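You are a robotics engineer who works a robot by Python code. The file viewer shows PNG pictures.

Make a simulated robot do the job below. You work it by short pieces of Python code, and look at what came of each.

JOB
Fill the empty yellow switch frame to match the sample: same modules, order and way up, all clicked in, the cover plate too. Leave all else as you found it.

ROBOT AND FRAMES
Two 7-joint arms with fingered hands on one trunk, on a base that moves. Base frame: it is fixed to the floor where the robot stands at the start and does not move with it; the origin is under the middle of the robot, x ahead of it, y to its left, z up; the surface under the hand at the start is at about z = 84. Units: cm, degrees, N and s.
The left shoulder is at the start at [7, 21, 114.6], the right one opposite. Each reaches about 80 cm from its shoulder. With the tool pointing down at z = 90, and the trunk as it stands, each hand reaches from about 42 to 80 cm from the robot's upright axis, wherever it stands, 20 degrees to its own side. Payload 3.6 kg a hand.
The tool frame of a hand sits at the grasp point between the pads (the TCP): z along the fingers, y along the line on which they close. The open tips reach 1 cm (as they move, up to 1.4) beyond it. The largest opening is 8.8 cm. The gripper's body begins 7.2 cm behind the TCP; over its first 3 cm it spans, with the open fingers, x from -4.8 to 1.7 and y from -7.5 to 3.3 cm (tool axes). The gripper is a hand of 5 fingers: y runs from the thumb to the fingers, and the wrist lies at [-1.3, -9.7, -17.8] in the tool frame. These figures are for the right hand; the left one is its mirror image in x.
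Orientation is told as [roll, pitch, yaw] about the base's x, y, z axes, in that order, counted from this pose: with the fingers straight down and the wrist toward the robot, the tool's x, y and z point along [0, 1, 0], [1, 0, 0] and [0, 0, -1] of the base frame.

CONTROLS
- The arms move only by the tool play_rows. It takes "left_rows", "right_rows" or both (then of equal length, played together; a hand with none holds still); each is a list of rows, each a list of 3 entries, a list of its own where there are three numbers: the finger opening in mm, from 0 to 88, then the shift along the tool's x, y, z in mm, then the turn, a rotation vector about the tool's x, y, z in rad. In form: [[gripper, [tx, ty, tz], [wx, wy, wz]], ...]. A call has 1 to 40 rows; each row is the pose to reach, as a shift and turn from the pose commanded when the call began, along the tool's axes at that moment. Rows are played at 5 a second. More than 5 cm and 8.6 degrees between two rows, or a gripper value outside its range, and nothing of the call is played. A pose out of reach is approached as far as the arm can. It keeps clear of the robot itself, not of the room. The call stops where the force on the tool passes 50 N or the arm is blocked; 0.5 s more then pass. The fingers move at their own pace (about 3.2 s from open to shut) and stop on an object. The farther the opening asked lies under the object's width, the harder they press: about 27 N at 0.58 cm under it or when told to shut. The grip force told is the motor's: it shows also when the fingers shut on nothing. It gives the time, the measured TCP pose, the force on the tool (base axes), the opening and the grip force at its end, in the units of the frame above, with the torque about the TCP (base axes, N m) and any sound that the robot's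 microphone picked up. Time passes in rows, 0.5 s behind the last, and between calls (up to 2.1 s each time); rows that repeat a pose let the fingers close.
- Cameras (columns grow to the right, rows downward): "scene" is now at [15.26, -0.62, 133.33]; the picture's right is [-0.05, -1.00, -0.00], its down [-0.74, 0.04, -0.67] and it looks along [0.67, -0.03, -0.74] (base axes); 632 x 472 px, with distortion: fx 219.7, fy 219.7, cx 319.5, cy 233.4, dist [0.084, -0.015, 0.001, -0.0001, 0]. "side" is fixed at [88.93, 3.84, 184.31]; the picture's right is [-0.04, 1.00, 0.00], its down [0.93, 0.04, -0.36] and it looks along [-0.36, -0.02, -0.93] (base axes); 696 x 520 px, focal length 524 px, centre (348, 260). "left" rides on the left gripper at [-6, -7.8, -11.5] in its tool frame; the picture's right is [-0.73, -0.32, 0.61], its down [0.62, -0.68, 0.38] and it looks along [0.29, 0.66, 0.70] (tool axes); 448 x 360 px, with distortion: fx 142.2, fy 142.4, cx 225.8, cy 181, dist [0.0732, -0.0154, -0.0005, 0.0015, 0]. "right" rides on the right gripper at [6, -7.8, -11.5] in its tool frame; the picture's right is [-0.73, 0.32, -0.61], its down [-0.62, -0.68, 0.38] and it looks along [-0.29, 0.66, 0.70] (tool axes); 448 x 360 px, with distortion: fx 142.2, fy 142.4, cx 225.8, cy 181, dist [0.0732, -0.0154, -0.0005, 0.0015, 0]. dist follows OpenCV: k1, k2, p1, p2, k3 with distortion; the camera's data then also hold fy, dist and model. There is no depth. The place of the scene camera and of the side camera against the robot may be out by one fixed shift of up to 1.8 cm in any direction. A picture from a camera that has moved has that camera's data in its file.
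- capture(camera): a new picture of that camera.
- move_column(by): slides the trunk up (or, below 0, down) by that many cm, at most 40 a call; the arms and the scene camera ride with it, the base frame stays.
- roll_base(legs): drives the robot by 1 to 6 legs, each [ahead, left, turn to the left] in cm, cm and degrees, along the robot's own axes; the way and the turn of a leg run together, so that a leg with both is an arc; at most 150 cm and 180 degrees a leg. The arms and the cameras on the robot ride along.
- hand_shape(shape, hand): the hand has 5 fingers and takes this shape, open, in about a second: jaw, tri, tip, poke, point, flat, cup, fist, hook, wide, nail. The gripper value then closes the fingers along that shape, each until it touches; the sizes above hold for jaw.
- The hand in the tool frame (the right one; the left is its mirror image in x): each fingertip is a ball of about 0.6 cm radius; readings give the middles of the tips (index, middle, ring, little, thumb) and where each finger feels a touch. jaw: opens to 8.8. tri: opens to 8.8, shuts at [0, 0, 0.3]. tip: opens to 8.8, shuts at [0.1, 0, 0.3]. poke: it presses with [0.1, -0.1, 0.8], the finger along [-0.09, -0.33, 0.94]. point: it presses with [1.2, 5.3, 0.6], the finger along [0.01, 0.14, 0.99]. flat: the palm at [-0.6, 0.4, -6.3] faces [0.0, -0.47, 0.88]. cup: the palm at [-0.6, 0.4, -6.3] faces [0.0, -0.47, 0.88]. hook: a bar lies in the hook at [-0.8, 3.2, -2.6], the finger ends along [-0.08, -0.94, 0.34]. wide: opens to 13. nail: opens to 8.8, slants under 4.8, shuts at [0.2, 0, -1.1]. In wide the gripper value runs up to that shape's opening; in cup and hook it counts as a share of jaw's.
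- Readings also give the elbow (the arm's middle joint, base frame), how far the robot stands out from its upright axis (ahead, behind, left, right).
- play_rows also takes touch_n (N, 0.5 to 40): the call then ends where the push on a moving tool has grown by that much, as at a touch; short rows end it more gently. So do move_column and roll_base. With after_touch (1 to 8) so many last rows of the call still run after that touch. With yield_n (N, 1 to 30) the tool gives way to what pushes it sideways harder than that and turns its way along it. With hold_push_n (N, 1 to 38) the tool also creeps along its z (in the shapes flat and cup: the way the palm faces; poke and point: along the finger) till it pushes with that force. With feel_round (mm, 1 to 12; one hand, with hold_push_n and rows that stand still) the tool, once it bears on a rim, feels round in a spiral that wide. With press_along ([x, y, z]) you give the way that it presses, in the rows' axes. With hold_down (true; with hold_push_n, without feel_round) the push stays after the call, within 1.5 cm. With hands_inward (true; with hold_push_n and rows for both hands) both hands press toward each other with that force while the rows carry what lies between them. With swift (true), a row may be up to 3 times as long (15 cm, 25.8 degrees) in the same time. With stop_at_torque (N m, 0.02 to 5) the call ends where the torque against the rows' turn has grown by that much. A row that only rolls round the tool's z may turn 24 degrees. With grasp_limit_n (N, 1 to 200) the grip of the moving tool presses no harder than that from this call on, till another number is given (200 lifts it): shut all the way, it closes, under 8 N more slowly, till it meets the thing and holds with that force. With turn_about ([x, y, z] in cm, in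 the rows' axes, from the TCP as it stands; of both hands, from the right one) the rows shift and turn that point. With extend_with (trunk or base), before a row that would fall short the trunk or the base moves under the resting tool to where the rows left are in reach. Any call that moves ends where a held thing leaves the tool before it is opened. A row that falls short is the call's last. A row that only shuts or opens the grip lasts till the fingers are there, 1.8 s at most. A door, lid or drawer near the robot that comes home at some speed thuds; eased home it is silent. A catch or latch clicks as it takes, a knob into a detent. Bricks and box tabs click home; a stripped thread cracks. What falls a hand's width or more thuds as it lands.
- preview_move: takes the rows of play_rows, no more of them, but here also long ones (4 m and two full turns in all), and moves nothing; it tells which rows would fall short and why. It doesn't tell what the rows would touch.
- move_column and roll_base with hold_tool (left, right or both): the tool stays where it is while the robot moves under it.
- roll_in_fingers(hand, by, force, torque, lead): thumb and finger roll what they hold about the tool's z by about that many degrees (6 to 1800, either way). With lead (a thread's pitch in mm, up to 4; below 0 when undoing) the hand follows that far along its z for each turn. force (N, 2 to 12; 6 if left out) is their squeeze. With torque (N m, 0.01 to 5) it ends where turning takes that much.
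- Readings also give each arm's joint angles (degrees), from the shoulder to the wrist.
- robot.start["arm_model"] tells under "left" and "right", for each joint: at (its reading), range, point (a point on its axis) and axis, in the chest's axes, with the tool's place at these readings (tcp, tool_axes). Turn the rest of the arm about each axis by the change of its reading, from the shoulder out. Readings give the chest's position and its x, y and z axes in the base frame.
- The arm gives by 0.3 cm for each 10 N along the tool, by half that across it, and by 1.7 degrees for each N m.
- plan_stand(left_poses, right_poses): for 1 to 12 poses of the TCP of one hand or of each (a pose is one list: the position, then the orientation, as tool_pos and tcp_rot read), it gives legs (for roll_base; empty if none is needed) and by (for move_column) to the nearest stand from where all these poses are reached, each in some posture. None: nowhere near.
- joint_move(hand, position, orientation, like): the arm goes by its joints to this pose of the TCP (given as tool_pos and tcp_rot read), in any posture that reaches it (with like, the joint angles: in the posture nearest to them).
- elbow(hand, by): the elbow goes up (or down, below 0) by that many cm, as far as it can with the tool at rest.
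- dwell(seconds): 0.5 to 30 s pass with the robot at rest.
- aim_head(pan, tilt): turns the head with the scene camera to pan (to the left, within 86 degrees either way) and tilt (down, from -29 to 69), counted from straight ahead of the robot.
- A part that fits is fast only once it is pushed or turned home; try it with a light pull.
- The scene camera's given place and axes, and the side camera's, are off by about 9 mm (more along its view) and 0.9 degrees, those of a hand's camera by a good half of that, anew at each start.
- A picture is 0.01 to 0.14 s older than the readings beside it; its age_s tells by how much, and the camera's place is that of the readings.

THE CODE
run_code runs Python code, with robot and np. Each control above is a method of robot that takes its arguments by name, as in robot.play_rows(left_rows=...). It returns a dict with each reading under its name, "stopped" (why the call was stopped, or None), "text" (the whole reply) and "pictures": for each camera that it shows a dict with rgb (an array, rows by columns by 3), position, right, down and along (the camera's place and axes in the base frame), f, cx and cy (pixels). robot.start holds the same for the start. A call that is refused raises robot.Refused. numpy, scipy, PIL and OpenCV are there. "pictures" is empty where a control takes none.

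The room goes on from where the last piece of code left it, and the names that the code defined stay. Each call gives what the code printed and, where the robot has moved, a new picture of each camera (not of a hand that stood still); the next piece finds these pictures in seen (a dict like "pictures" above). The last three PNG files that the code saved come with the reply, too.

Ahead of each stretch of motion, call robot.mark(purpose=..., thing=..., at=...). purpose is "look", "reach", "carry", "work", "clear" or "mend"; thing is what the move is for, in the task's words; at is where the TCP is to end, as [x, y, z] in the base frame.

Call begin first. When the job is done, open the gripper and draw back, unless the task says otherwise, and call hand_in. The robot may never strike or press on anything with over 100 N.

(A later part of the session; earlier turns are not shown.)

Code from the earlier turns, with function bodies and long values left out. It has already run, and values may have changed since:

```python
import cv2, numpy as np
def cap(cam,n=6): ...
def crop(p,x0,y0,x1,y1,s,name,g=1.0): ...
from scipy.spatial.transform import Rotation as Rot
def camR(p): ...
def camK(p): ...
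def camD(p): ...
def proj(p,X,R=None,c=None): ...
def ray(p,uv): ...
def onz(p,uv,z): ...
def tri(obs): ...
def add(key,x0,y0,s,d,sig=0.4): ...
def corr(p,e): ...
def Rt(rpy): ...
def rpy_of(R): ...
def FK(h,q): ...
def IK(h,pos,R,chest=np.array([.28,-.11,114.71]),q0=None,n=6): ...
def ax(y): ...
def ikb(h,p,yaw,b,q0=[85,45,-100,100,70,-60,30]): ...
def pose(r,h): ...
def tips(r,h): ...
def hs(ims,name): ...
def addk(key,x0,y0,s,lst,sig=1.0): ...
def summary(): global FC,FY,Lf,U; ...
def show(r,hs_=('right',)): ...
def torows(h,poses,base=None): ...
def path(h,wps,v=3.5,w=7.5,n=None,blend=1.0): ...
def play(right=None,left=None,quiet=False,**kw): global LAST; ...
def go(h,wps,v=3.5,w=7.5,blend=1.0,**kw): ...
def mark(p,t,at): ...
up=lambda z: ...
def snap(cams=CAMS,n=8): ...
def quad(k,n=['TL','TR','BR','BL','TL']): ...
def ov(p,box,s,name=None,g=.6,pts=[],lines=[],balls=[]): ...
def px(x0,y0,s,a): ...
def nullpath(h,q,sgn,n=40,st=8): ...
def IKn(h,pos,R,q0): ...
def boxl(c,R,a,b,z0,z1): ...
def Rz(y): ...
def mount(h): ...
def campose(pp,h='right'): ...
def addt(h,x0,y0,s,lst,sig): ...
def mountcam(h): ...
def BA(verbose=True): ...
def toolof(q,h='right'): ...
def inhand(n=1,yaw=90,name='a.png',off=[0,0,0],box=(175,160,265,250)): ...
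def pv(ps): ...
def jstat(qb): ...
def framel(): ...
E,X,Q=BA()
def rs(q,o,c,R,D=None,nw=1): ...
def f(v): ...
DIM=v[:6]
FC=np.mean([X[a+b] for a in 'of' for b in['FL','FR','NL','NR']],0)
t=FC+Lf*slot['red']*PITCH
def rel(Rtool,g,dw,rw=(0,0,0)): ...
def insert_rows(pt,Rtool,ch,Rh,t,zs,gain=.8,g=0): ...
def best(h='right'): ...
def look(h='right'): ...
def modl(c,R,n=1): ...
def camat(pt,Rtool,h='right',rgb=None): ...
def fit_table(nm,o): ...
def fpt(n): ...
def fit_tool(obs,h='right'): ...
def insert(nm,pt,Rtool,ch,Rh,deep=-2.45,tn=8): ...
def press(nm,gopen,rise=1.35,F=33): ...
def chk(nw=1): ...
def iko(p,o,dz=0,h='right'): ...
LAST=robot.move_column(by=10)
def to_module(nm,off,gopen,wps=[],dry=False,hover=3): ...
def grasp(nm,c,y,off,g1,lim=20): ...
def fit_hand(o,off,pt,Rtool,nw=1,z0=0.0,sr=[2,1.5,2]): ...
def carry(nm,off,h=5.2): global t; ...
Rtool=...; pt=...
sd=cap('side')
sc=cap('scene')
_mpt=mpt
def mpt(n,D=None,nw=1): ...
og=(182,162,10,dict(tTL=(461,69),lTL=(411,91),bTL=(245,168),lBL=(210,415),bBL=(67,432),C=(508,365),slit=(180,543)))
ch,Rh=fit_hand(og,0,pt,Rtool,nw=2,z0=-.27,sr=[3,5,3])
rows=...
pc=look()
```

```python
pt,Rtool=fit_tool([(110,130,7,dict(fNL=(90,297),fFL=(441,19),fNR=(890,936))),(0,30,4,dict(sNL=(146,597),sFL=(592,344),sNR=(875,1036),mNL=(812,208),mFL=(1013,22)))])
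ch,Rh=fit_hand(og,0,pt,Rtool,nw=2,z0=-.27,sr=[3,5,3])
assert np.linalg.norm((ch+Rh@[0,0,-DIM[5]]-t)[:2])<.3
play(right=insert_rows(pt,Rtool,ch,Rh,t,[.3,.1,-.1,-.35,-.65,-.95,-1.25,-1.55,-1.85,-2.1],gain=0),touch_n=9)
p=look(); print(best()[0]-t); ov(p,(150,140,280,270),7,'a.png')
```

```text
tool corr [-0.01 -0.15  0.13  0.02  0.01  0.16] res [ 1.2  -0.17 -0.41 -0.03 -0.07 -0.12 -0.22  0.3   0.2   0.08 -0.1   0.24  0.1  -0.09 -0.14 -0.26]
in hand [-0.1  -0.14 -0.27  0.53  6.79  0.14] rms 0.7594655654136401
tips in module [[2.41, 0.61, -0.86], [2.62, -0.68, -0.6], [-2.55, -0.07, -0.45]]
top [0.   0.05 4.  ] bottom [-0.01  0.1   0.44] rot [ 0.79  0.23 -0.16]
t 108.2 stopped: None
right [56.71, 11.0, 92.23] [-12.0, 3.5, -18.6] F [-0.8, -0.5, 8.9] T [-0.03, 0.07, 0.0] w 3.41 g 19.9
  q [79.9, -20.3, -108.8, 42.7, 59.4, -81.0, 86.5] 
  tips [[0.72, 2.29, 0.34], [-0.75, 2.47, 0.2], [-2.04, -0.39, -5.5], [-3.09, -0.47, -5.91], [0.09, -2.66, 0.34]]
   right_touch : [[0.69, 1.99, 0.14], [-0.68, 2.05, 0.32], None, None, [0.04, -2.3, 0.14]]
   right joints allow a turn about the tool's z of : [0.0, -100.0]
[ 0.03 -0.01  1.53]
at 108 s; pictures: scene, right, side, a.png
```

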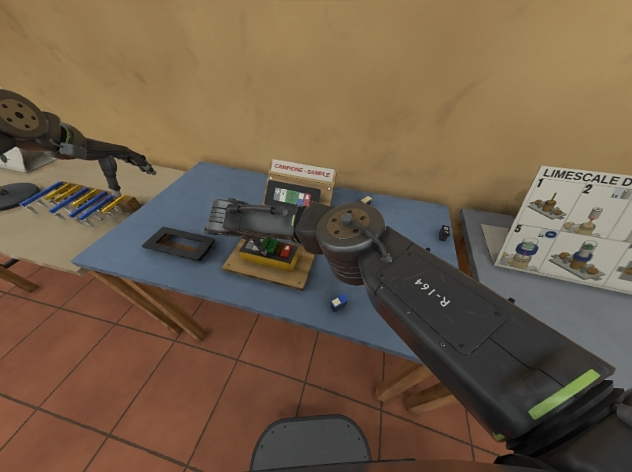

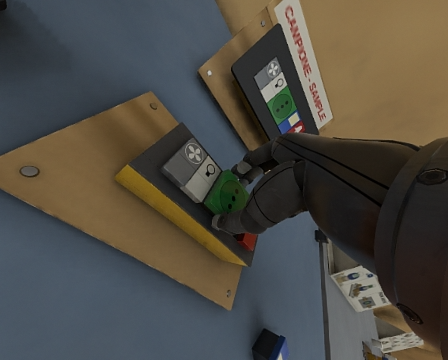

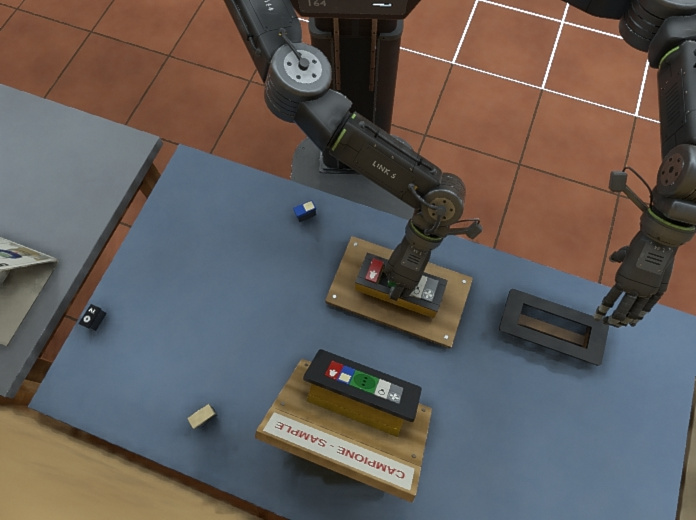

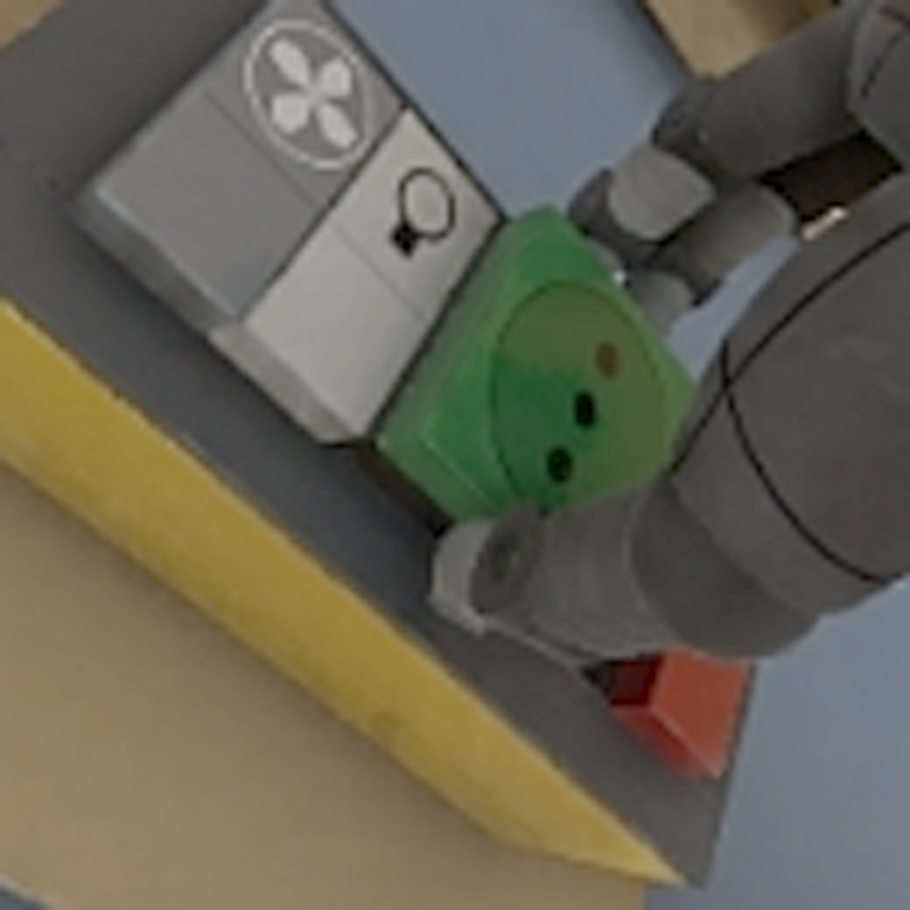

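```python
def press(nm,gopen,yaw,F=33,ztop=3.25):
    pt,Rtool=best(); d=(t-pt)*[.6,.6,0]; rise=ztop-(pt-t)[2]+max(0,LAST['right_ft_force'][2])*.04
    rw=Rot.from_matrix(Rt([0,0,yaw])@Rtool.T).as_rotvec()
    mark('work',nm+' module',t+up(1.75))
    play(right=[rel(Rtool,gopen,[0,0,0]),rel(Rtool,gopen,up(.5)),rel(Rtool,gopen,d+up(rise-.5),rw*.1),rel(Rtool,gopen-3,d+up(rise),rw*.4),rel(Rtool,gopen-8,d+up(rise),rw*.75),rel(Rtool,gopen-13,d+up(rise),rw),rel(Rtool,0,d+up(rise),rw)],grasp_limit_n=18,quiet=True)
    p=look(); pt,Rtool=best(); a=ov(p,(150,140,280,270),5); print('over',pt-t,LAST['right_width'],LAST['right_ft_force'],LAST.get('heard'))
    assert LAST['right_width']<.8
    dz=(pt-t)[2]-1.75+1.9+(F-33)*.05
    play(right=[rel(Rtool,0,up(-z)) for z in np.linspace(.25,dz,int(dz/.2))],touch_n=F)
    p=look(); print('tool-t',best()[0]-t); hs([a,ov(p,(150,140,280,270),5)],'a.png'); return p
p=press('green',50,-12,F=35)
```

```text
over [-0.05  0.09  3.32] 0.02 [-0.3, -1.0, -0.1] None
t 117.7 stopped: stopped in row 16 (right hand): the force on the tool changed by as much as was asked; the commanded pose now lies on the row's line, as far along as the tool got
right [57.09, 11.39, 92.39] [0.5, -0.4, -11.9] F [-1.3, 0.1, 3.0] T [-0.02, 0.02, 0.02] w 0.02 g 18.3
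  q [75.8, -6.6, -98.2, 64.8, 41.3, -77.5, 94.0] 
  tips [[0.56, -0.18, 0.26], [-0.89, -0.04, 0.2], [-2.06, -0.43, -5.53], [-3.09, -0.53, -5.91], [-0.09, 0.03, 0.01]]
   right joints allow a turn about the tool's z of : [30.0, -110.0]
   heard : snap
   stopped in row 16 (right hand) : the force on the tool changed by as much as was asked; the commanded pose now lies on the row's line, as far along as the tool got
tool-t [0.49 0.3  1.74]
at 118 s; pictures: scene, right, side, a.png
```

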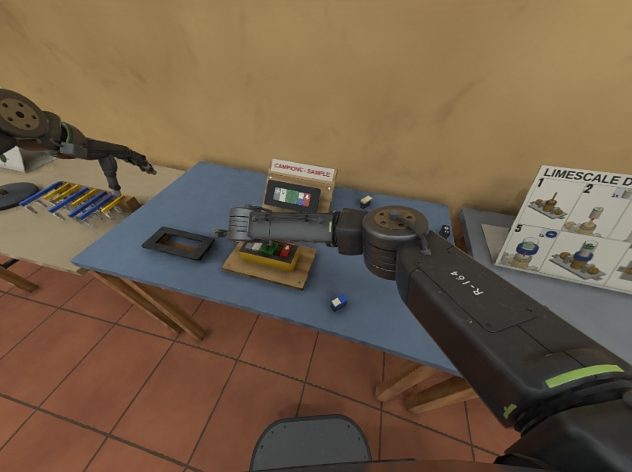

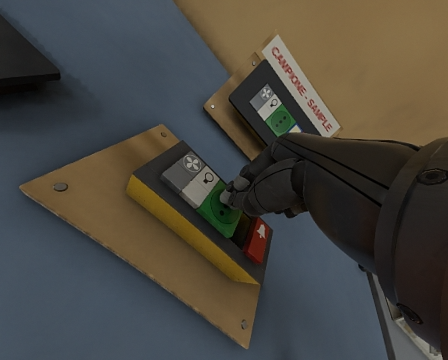

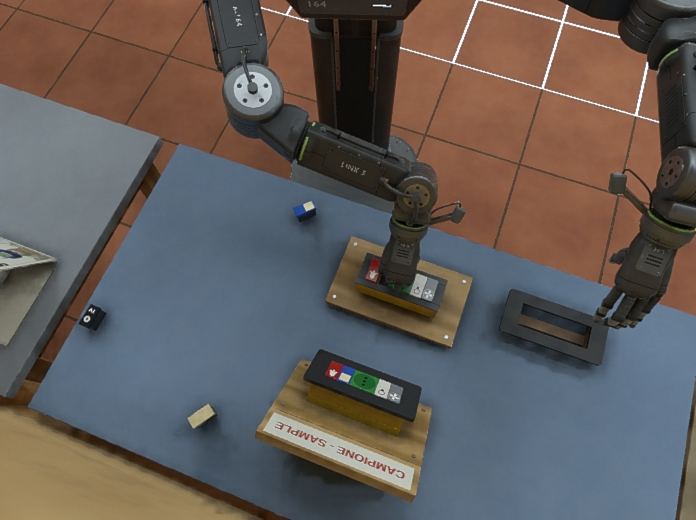

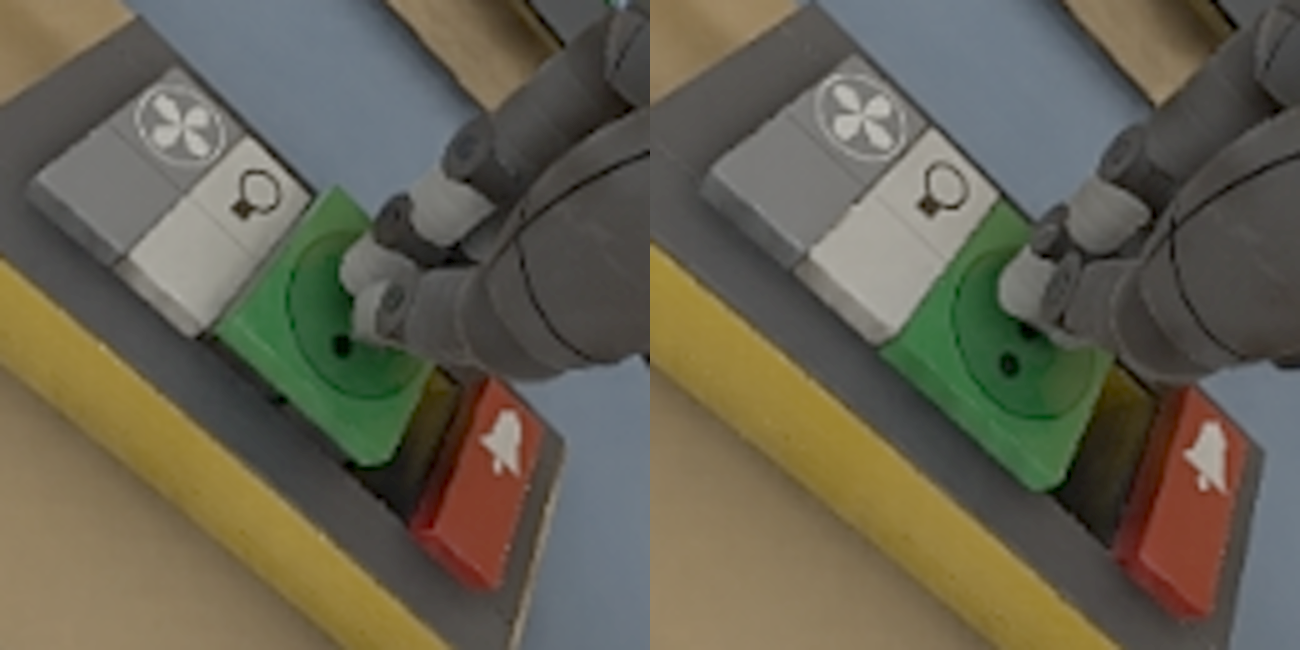

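```python
LEAN=[0,0]
p0,_=best()
p=to_module('blue',0,60,wps=[(p0+up(3),[0,0,-8],8)])
```

```text
20 every row is in reach
right fingertips at the last pose, as now bent (base frame): [[55.5, 8.5, 91.3], [55.3, 7.2, 91.3], [54.5, 6.1, 97.0], [54.1, 5.2, 97.4], [55.5, 7.9, 91.5]]
t 122.7 stopped: None
right [40.37, -8.68, 90.81] [0.0, 0.0, 116.8] F [0.4, -0.3, -0.7] T [0.01, 0.0, 0.0] w 6.13 g 0.0
  q [81.8, 42.5, -108.5, 103.2, 116.1, -50.4, -73.2] 
  tips [[0.69, 3.5, 0.41], [-0.73, 3.63, 0.28], [-2.08, -0.68, -4.56], [-3.1, -0.72, -5.2], [0.0, -3.64, 0.25]]
   right joints allow a turn about the tool's z of : [30.0, -140.0]
at 123 s; pictures: scene, right, side, a.png
```

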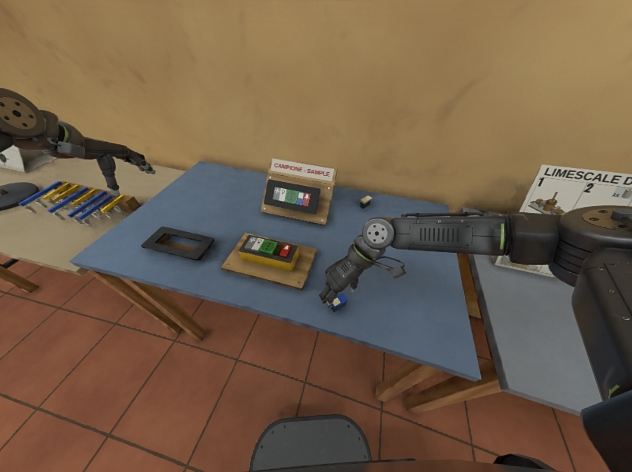

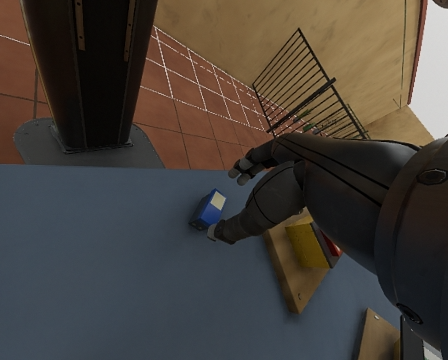

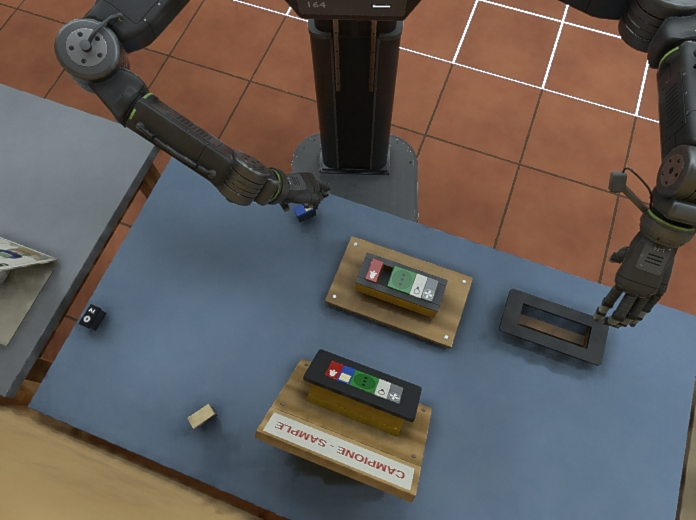

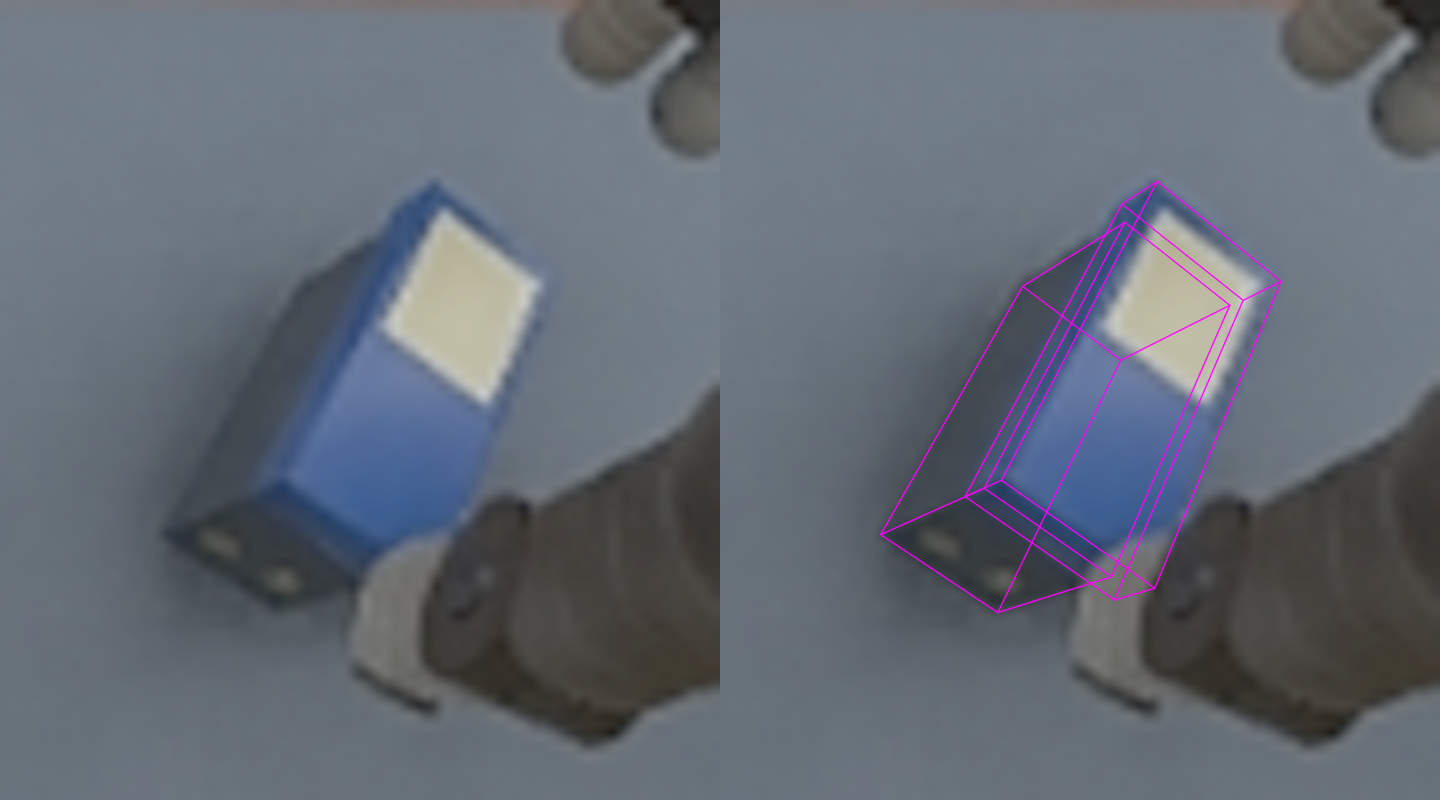

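```python
cb,yb=fit_table('blue',(172,170,10,dict(tTL=(435,178),tTR=(558,277),tBL=(284,478),lBL=(246,495),bBL=(159,534),bTL=(301,283),bBR=(277,611))))
pg=grasp('blue',cb-up(.1),yb,0,56)
```

```text
fit [ 40.49  -8.7   87.81 117.44] was [40.53 -8.71 87.8 ] 116.92425177749936 rms 0.25301319126719307 tool [40.35 -8.74 90.79]
t 125.9 stopped: None
right [40.37, -8.82, 87.44] [-0.1, -0.1, 117.7] F [1.5, -0.4, 0.0] T [0.02, 0.02, 0.03] w 3.46 g 20.3
  q [78.0, 40.2, -109.4, 98.4, 116.1, -49.1, -77.6] 
  tips [[0.68, 2.37, 0.32], [-0.82, 2.39, 0.31], [-2.08, -0.55, -5.28], [-3.04, -0.7, -5.77], [0.1, -2.72, 0.24]]
   left_mean force : [-0.04, 0.12, 0.09]
   right_mean force : [-0.12, -0.02, 0.05]
   right_touch : [[0.82, 2.11, 0.33], [-0.82, 2.03, 0.32], None, None, [0.14, -2.26, 0.15]]
   right joints allow a turn about the tool's z of : [30.0, -140.0]
tool-tg [-0.09 -0.1  -0.18]
at 126 s; pictures: scene, right, side, a.png
```

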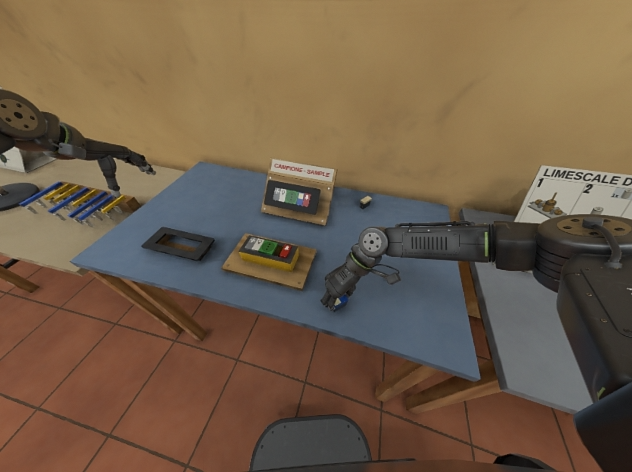

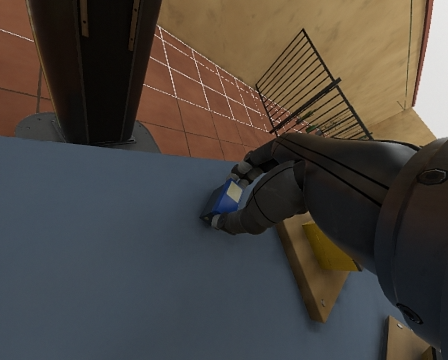

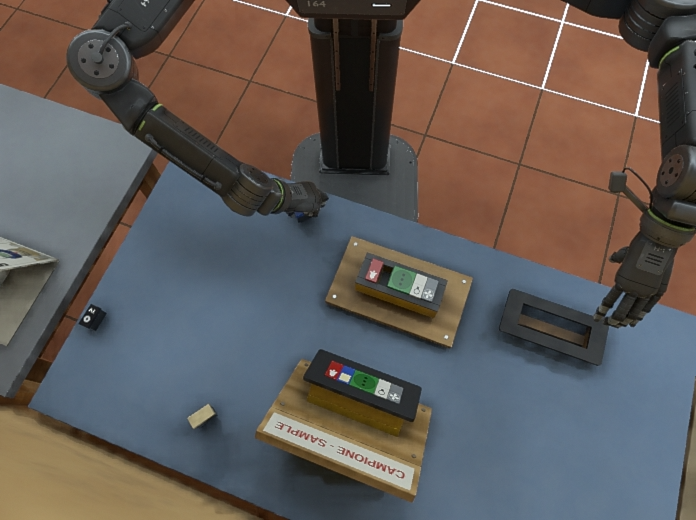

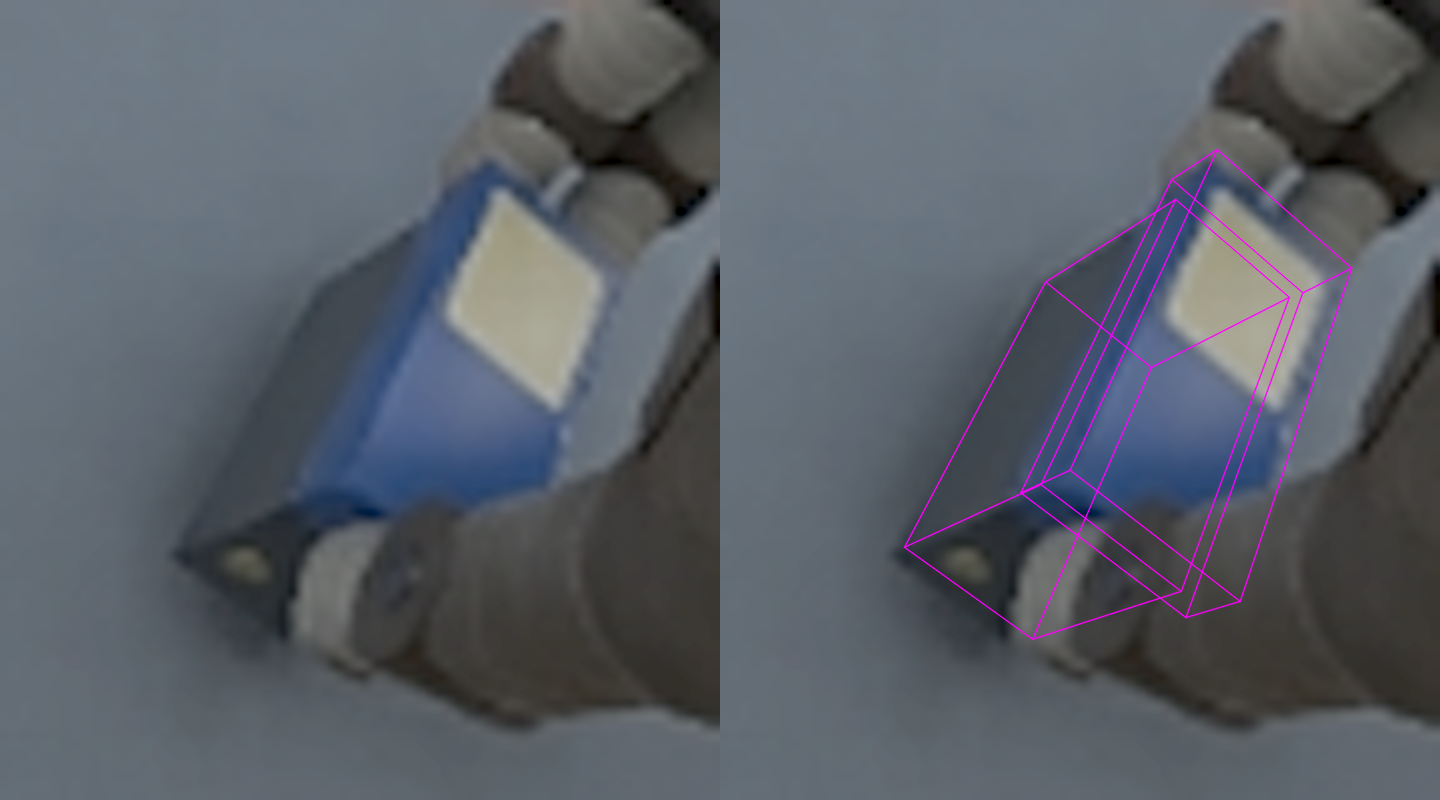

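```python
pc=carry('blue',0,h=5.2)
ov(pc,(182,162,254,242),10,'c.png',g=.5)
```

```text
23 every row is in reach
right fi
t 131.0 stopped: None
right [55.85, 8.0, 95.74] [-0.2, -0.1, -18.9] F [0.1, 0.0, 0.0] T [0.0, -0.01, -0.02] w 3.41 g 20.0
  q [87.6, -2.4, -107.1, 76.1, 54.4, -81.0, 106.3] 
  tips [[0.7, 2.25, 0.22], [-0.82, 2.39, 0.31], [-2.12, -0.36, -5.48], [-3.04, -0.47, -5.86], [0.0, -2.65, 0.21]]
   right_touch : [[0.71, 2.0, 0.24], [-0.84, 2.0, 0.35], None, None, [-0.02, -2.35, 0.32]]
   right joints allow a turn about the tool's z of : [30.0, -140.0]
tool-t [0.15 0.06 5.06]
at 131 s; pictures: scene, right, side, a.png, b.png, c.png
```

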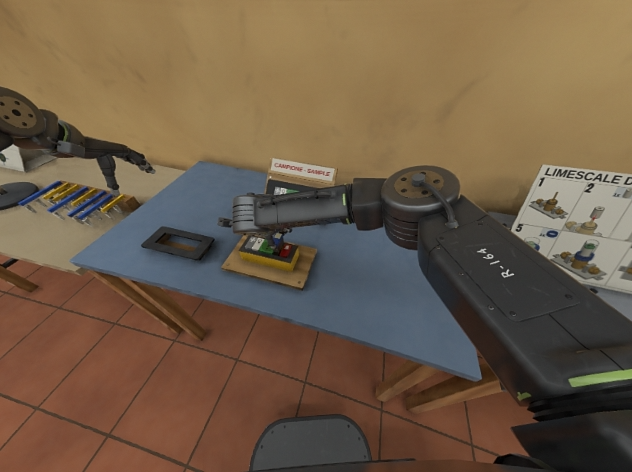

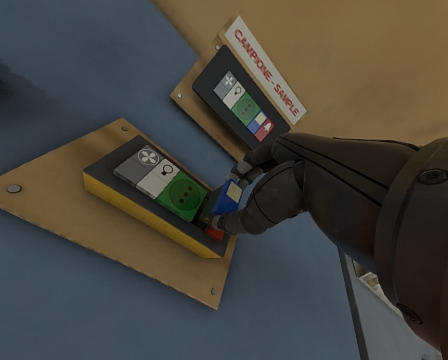

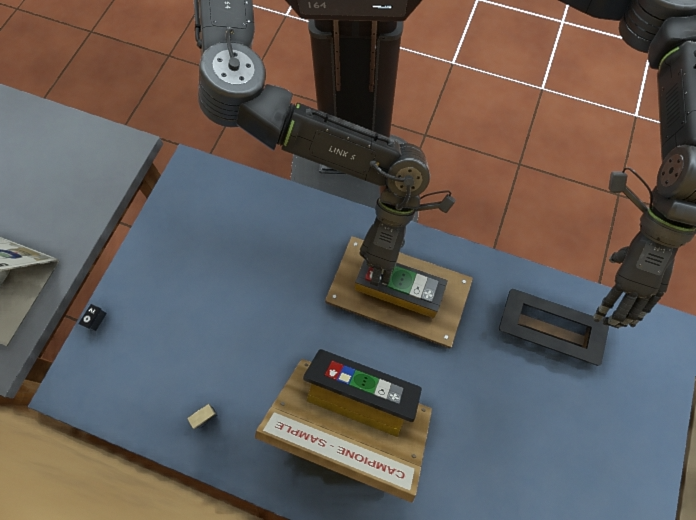

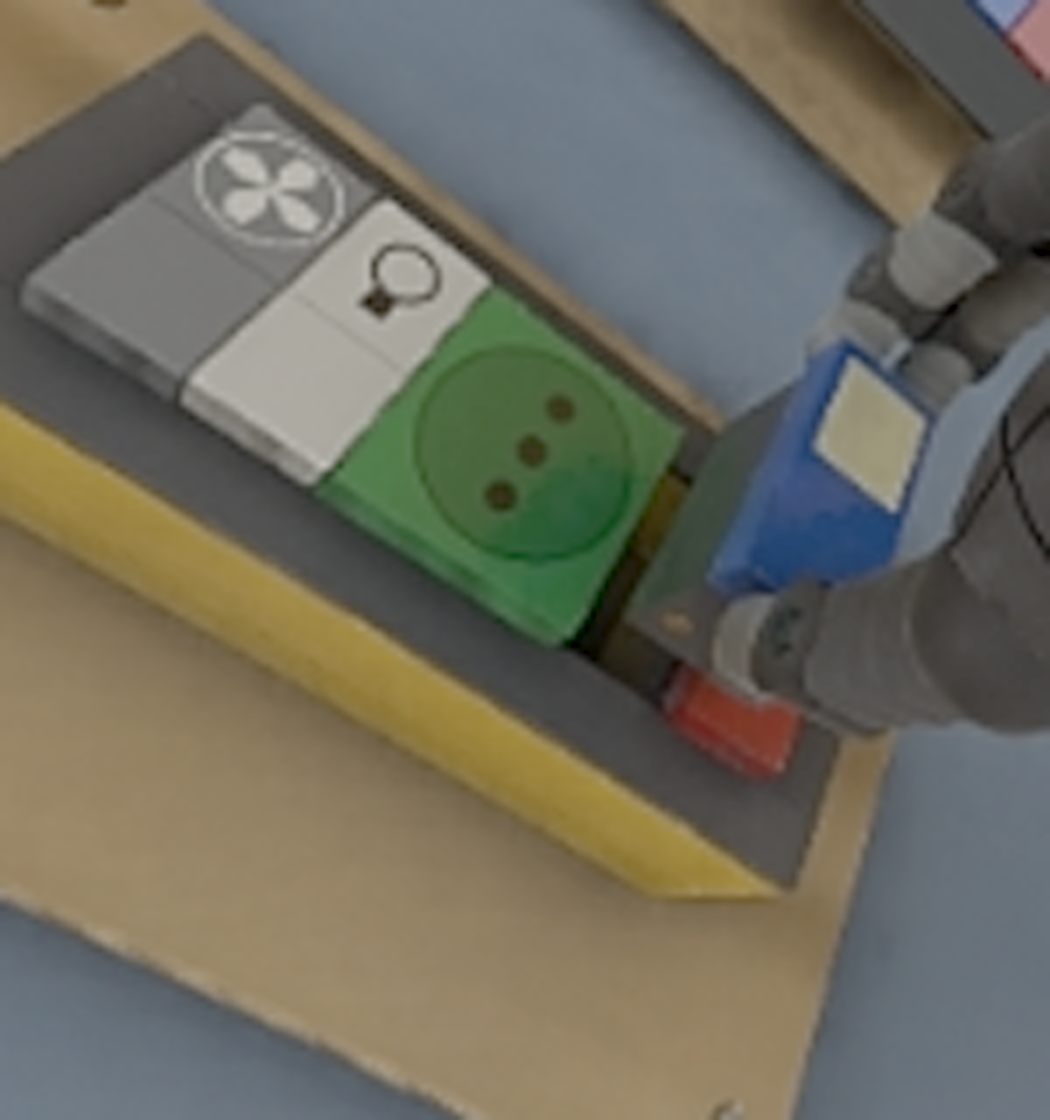

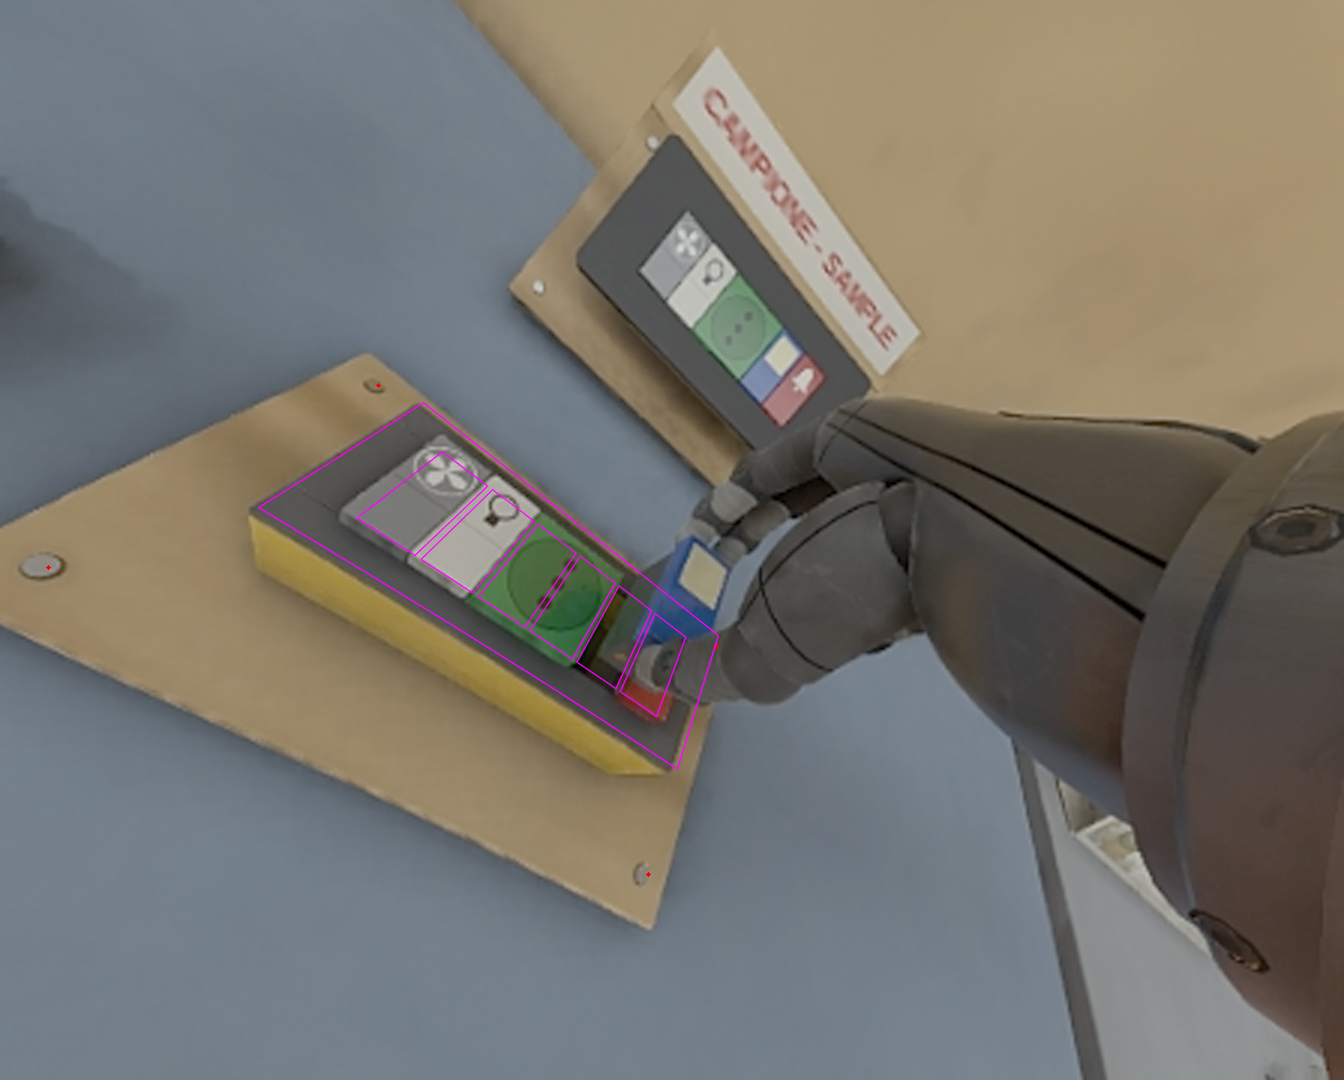

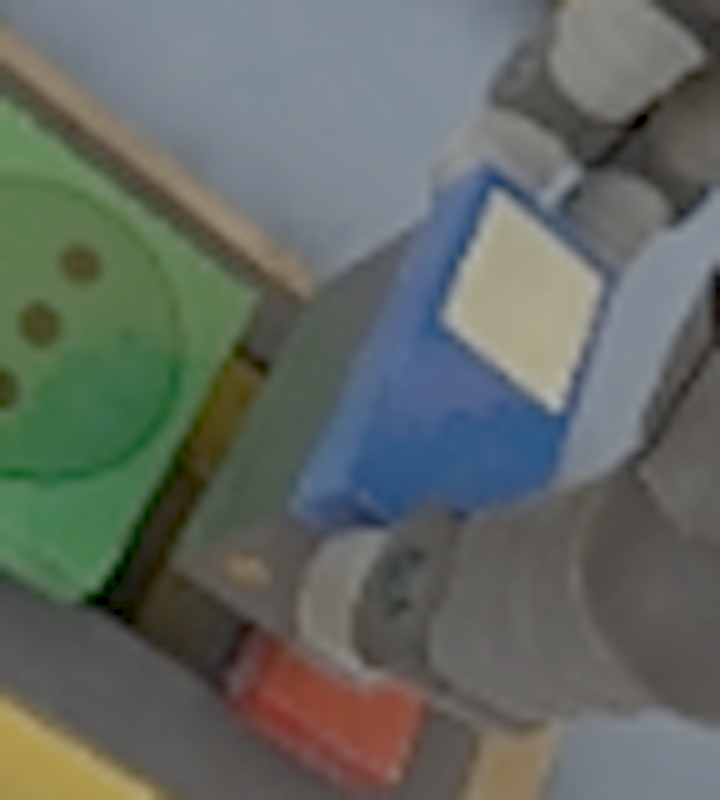

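```python
X['gc']=FC+up(.87)
pt,Rtool=fit_tool([(110,130,7,dict(fFL=(205,33),fNR=(797,888),gc=(532,451))),(0,0,3,dict(sNL=(41,566),sFL=(374,386),sNR=(642,874),mNL=(539,288),mFL=(653,143),fNL=(248,508)))])
fit_hand((182,162,10,dict(tTL=(492,156),lTL=(443,186),bTL=(318,287),tBL=(340,484),lBL=(292,503),bBL=(170,556),tTR=(623,278))),0,pt,Rtool,z0=-.25)
ob=(182,162,10,dict(tTL=(491,158),lTL=(441,189),bTL=(317,290),tBL=(339,488),lBL=(288,507),bBL=(169,561),tTR=(622,280)))
ch,Rh=fit_hand(ob,0,pt,Rtool,z0=-.25)
chk()
```

```text
tool corr [ 0.03 -0.18  0.17 -0.01 -0.05  0.17] res [-0.21 -0.42 -0.13  0.07 -0.1  -0.35 -0.11  0.18 -0.05 -0.14  0.08  0.47  0.17 -0.34 -0.41 -0.17  1.6   0.3 ]
in hand [-0.07 -0.14 -0.24  0.12  0.73  0.32] rms 0.3089892306303244
tips in module [[2.38, 0.78, -0.46], [2.53, -0.74, -0.53], [-2.51, 0.05, -0.45]]
top [ 0.07 -0.13  5.46] bottom [ 0.07 -0.1   1.91] rot [ 0.5  -0.02 -0.53]
in hand [-0.07 -0.17 -0.22  0.14  0.52  0.25] rms 0.31654884119656174
tips in module [[2.41, 0.78, -0.44], [2.56, -0.74, -0.52], [-2.48, 0.06, -0.44]]
top [ 0.04 -0.14  5.45] bottom [ 0.04 -0.12  1.89] rot [ 0.29  0.   -0.46]
at 131 s; pictures: a.png
```

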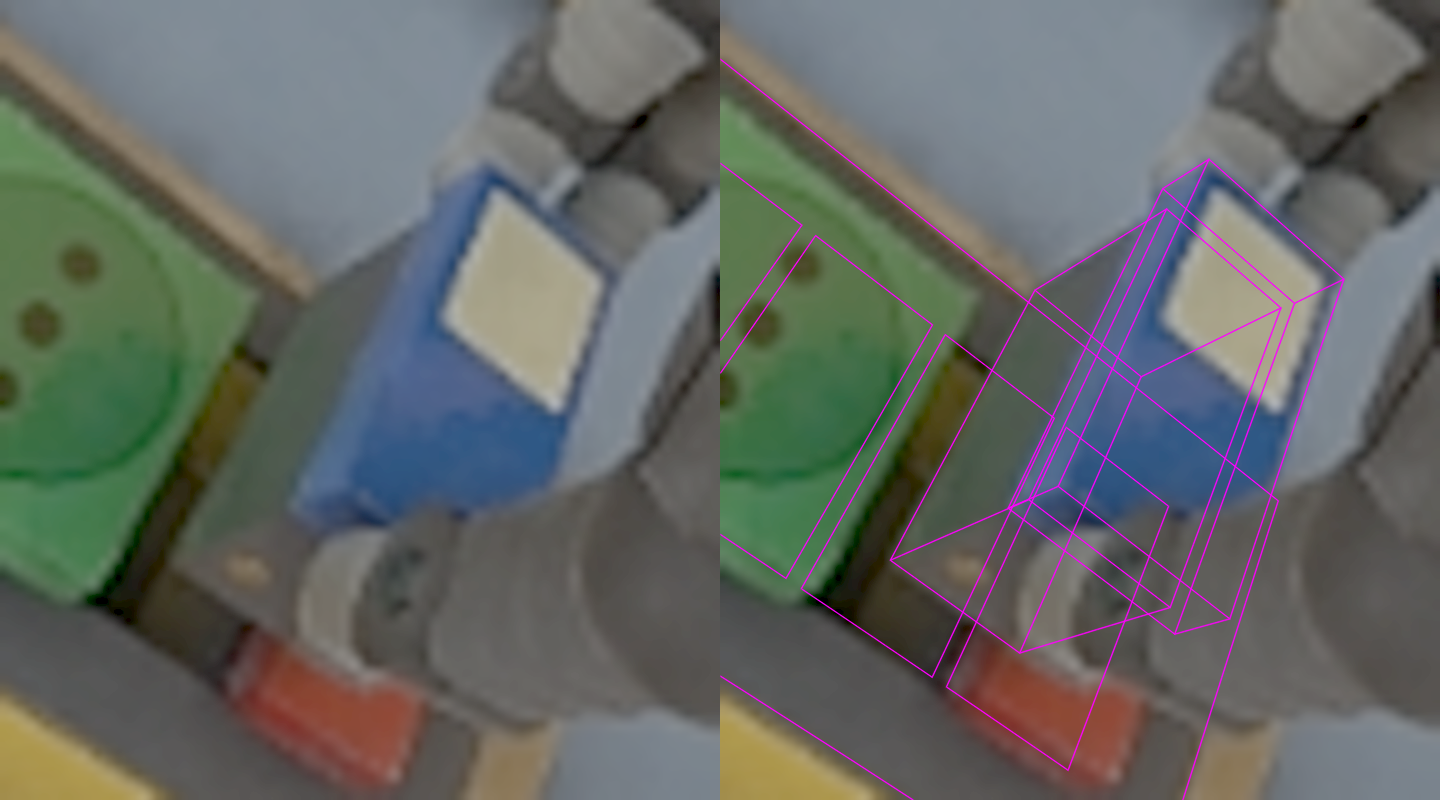

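```python
mark('carry','blue module',t+up(1.6))
play(right=insert_rows(pt,Rtool,ch,Rh,t,[1.5,1.15,.85,.55,.25,0,-.25,-.55,-.9,-1.25,-1.55,-1.8,-1.95]),touch_n=8)
p=look(); print(best()[0]-t); ov(p,(150,140,280,270),7,'a.png')
```

```text
t 133.9 stopped: stopped in row 12 (right hand): the force on the tool changed by as much as was asked; the commanded pose now lies on the row's line, as far along as the tool got
right [55.9, 8.18, 93.04] [-0.6, -0.2, -18.9] F [-1.1, -4.0, 1.4] T [-0.02, 0.0, -0.14] w 3.35 g 19.9
  q [81.1, -3.4, -104.3, 72.1, 48.0, -81.5, 104.1] 
  tips [[0.7, 2.25, 0.22], [-0.65, 2.4, 0.3], [-2.12, -0.36, -5.48], [-3.04, -0.47, -5.86], [0.0, -2.65, 0.21]]
   right_touch : [[0.65, 1.98, 0.3], [-0.68, 2.0, 0.32], None, None, [-0.02, -2.44, 0.17]]
   right joints allow a turn about the tool's z of : [30.0, -70.0]
   stopped in row 12 (right hand) : the force on the tool changed by as much as was asked; the commanded pose now lies on the row's line, as far along as the tool got
[0.27 0.22 2.36]
at 134 s; pictures: scene, right, side, a.png
```

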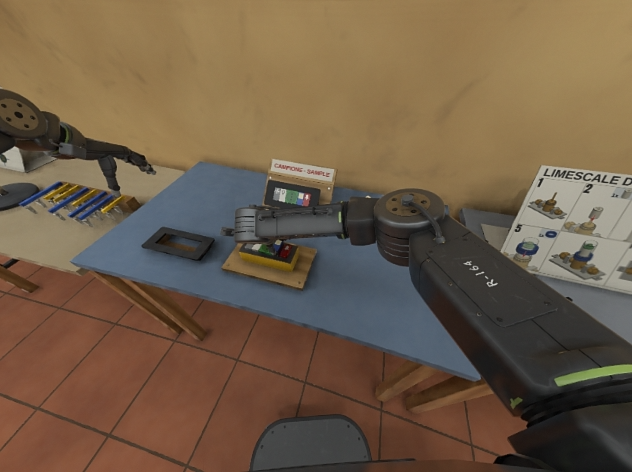

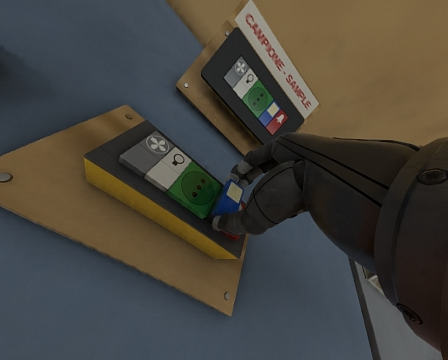

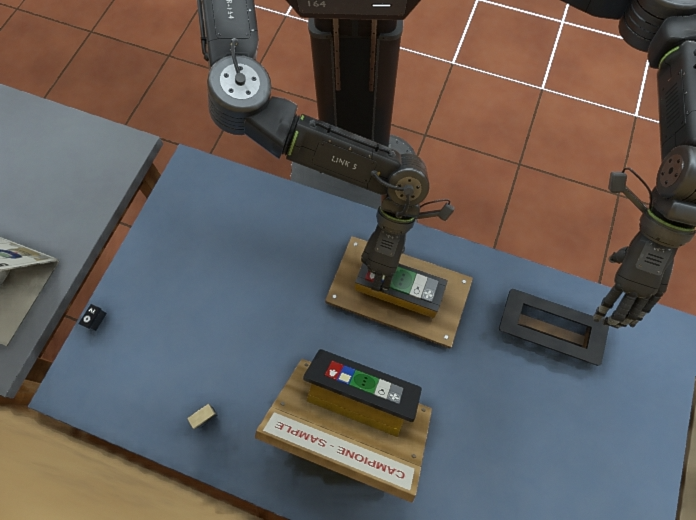

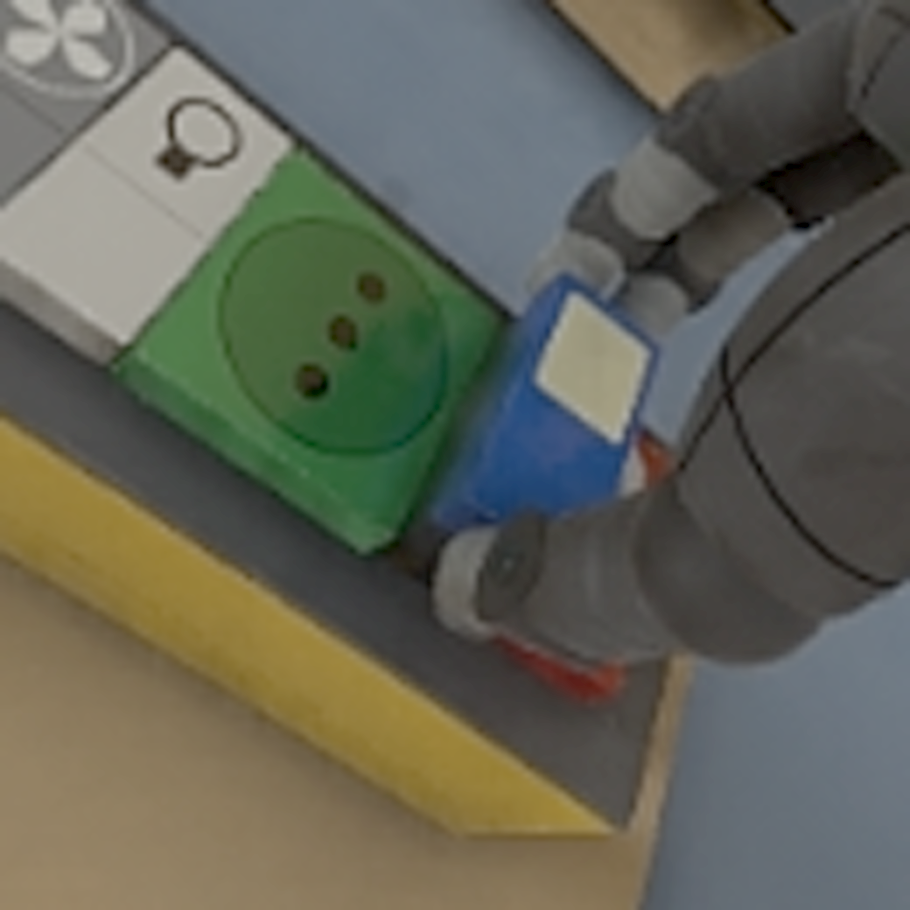

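```python
pt,Rtool=best()
mark('work','blue module',t+up(1.6))
play(right=[rel(Rtool,0,[-.06,-.13,-z],[0,0,-.008]) for z in [.2,.45,.7,.9,1.05]],touch_n=12)
p=look(); pt,Rtool=best(); print(pt-t)
assert (pt-t)[2]<2.05
d=(t-pt)*[.8,.8,0]; rise=1.55+max(0,LAST['right_ft_force'][2])*.04
rw=Rot.from_matrix(Rt([0,0,40])@Rtool.T).as_rotvec()
rows=[rel(Rtool,50,[0,0,0]),rel(Rtool,50,up(.5)),rel(Rtool,50,d+up(rise-.5))]+[rel(Rtool,50-5.4*(i+1),d+up(rise),rw*a) for i,a in enumerate([.05,.17,.31,.45,.59,.73,.87,.96,1])]+[rel(Rtool,0,d+up(rise),rw)]*2
play(right=rows,grasp_limit_n=18)
p=look(); pt,Rtool=best(); print('over',pt-t); ov(p,(150,140,280,270),7,'a.png')
```

```text
t 135.3 stopped: None
right [55.71, 8.09, 92.35] [-0.5, -0.3, -18.8] F [-0.7, -3.3, 6.9] T [-0.04, 0.0, -0.08] w 3.35 g 19.5
  q [80.2, -3.3, -104.7, 71.8, 47.2, -80.9, 104.5] 
  tips [[0.7, 2.25, 0.22], [-0.65, 2.4, 0.3], [-2.12, -0.36, -5.48], [-3.04, -0.47, -5.86], [0.0, -2.65, 0.21]]
   right_touch : [[0.71, 2.02, 0.35], [-0.72, 1.96, 0.26], None, None, [-0.03, -2.44, 0.18]]
   right joints allow a turn about the tool's z of : [30.0, -70.0]
[0.09 0.17 1.69]
t 141.8 stopped: None
right [55.75, 7.89, 93.95] [0.2, 0.1, 40.0] F [-0.2, 0.3, -0.3] T [0.0, 0.02, 0.0] w 0.01 g 2.8
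  q [88.5, 10.9, -111.8, 82.5, 61.5, -39.0, 50.3] 
  tips [[0.77, 0.22, 0.31], [-0.74, 0.19, 0.35], [-2.11, -0.46, -5.15], [-3.07, -0.56, -5.58], [0.09, -0.38, 0.18]]
   left_mean force : [-0.26, -0.01, 0.2]
   right_mean force : [0.0, -0.03, -0.25]
   right joints allow a turn about the tool's z of : [90.0, -10.0]
over [ 0.16 -0.08  3.27]
at 142 s; pictures: scene, right, side, a.png
```

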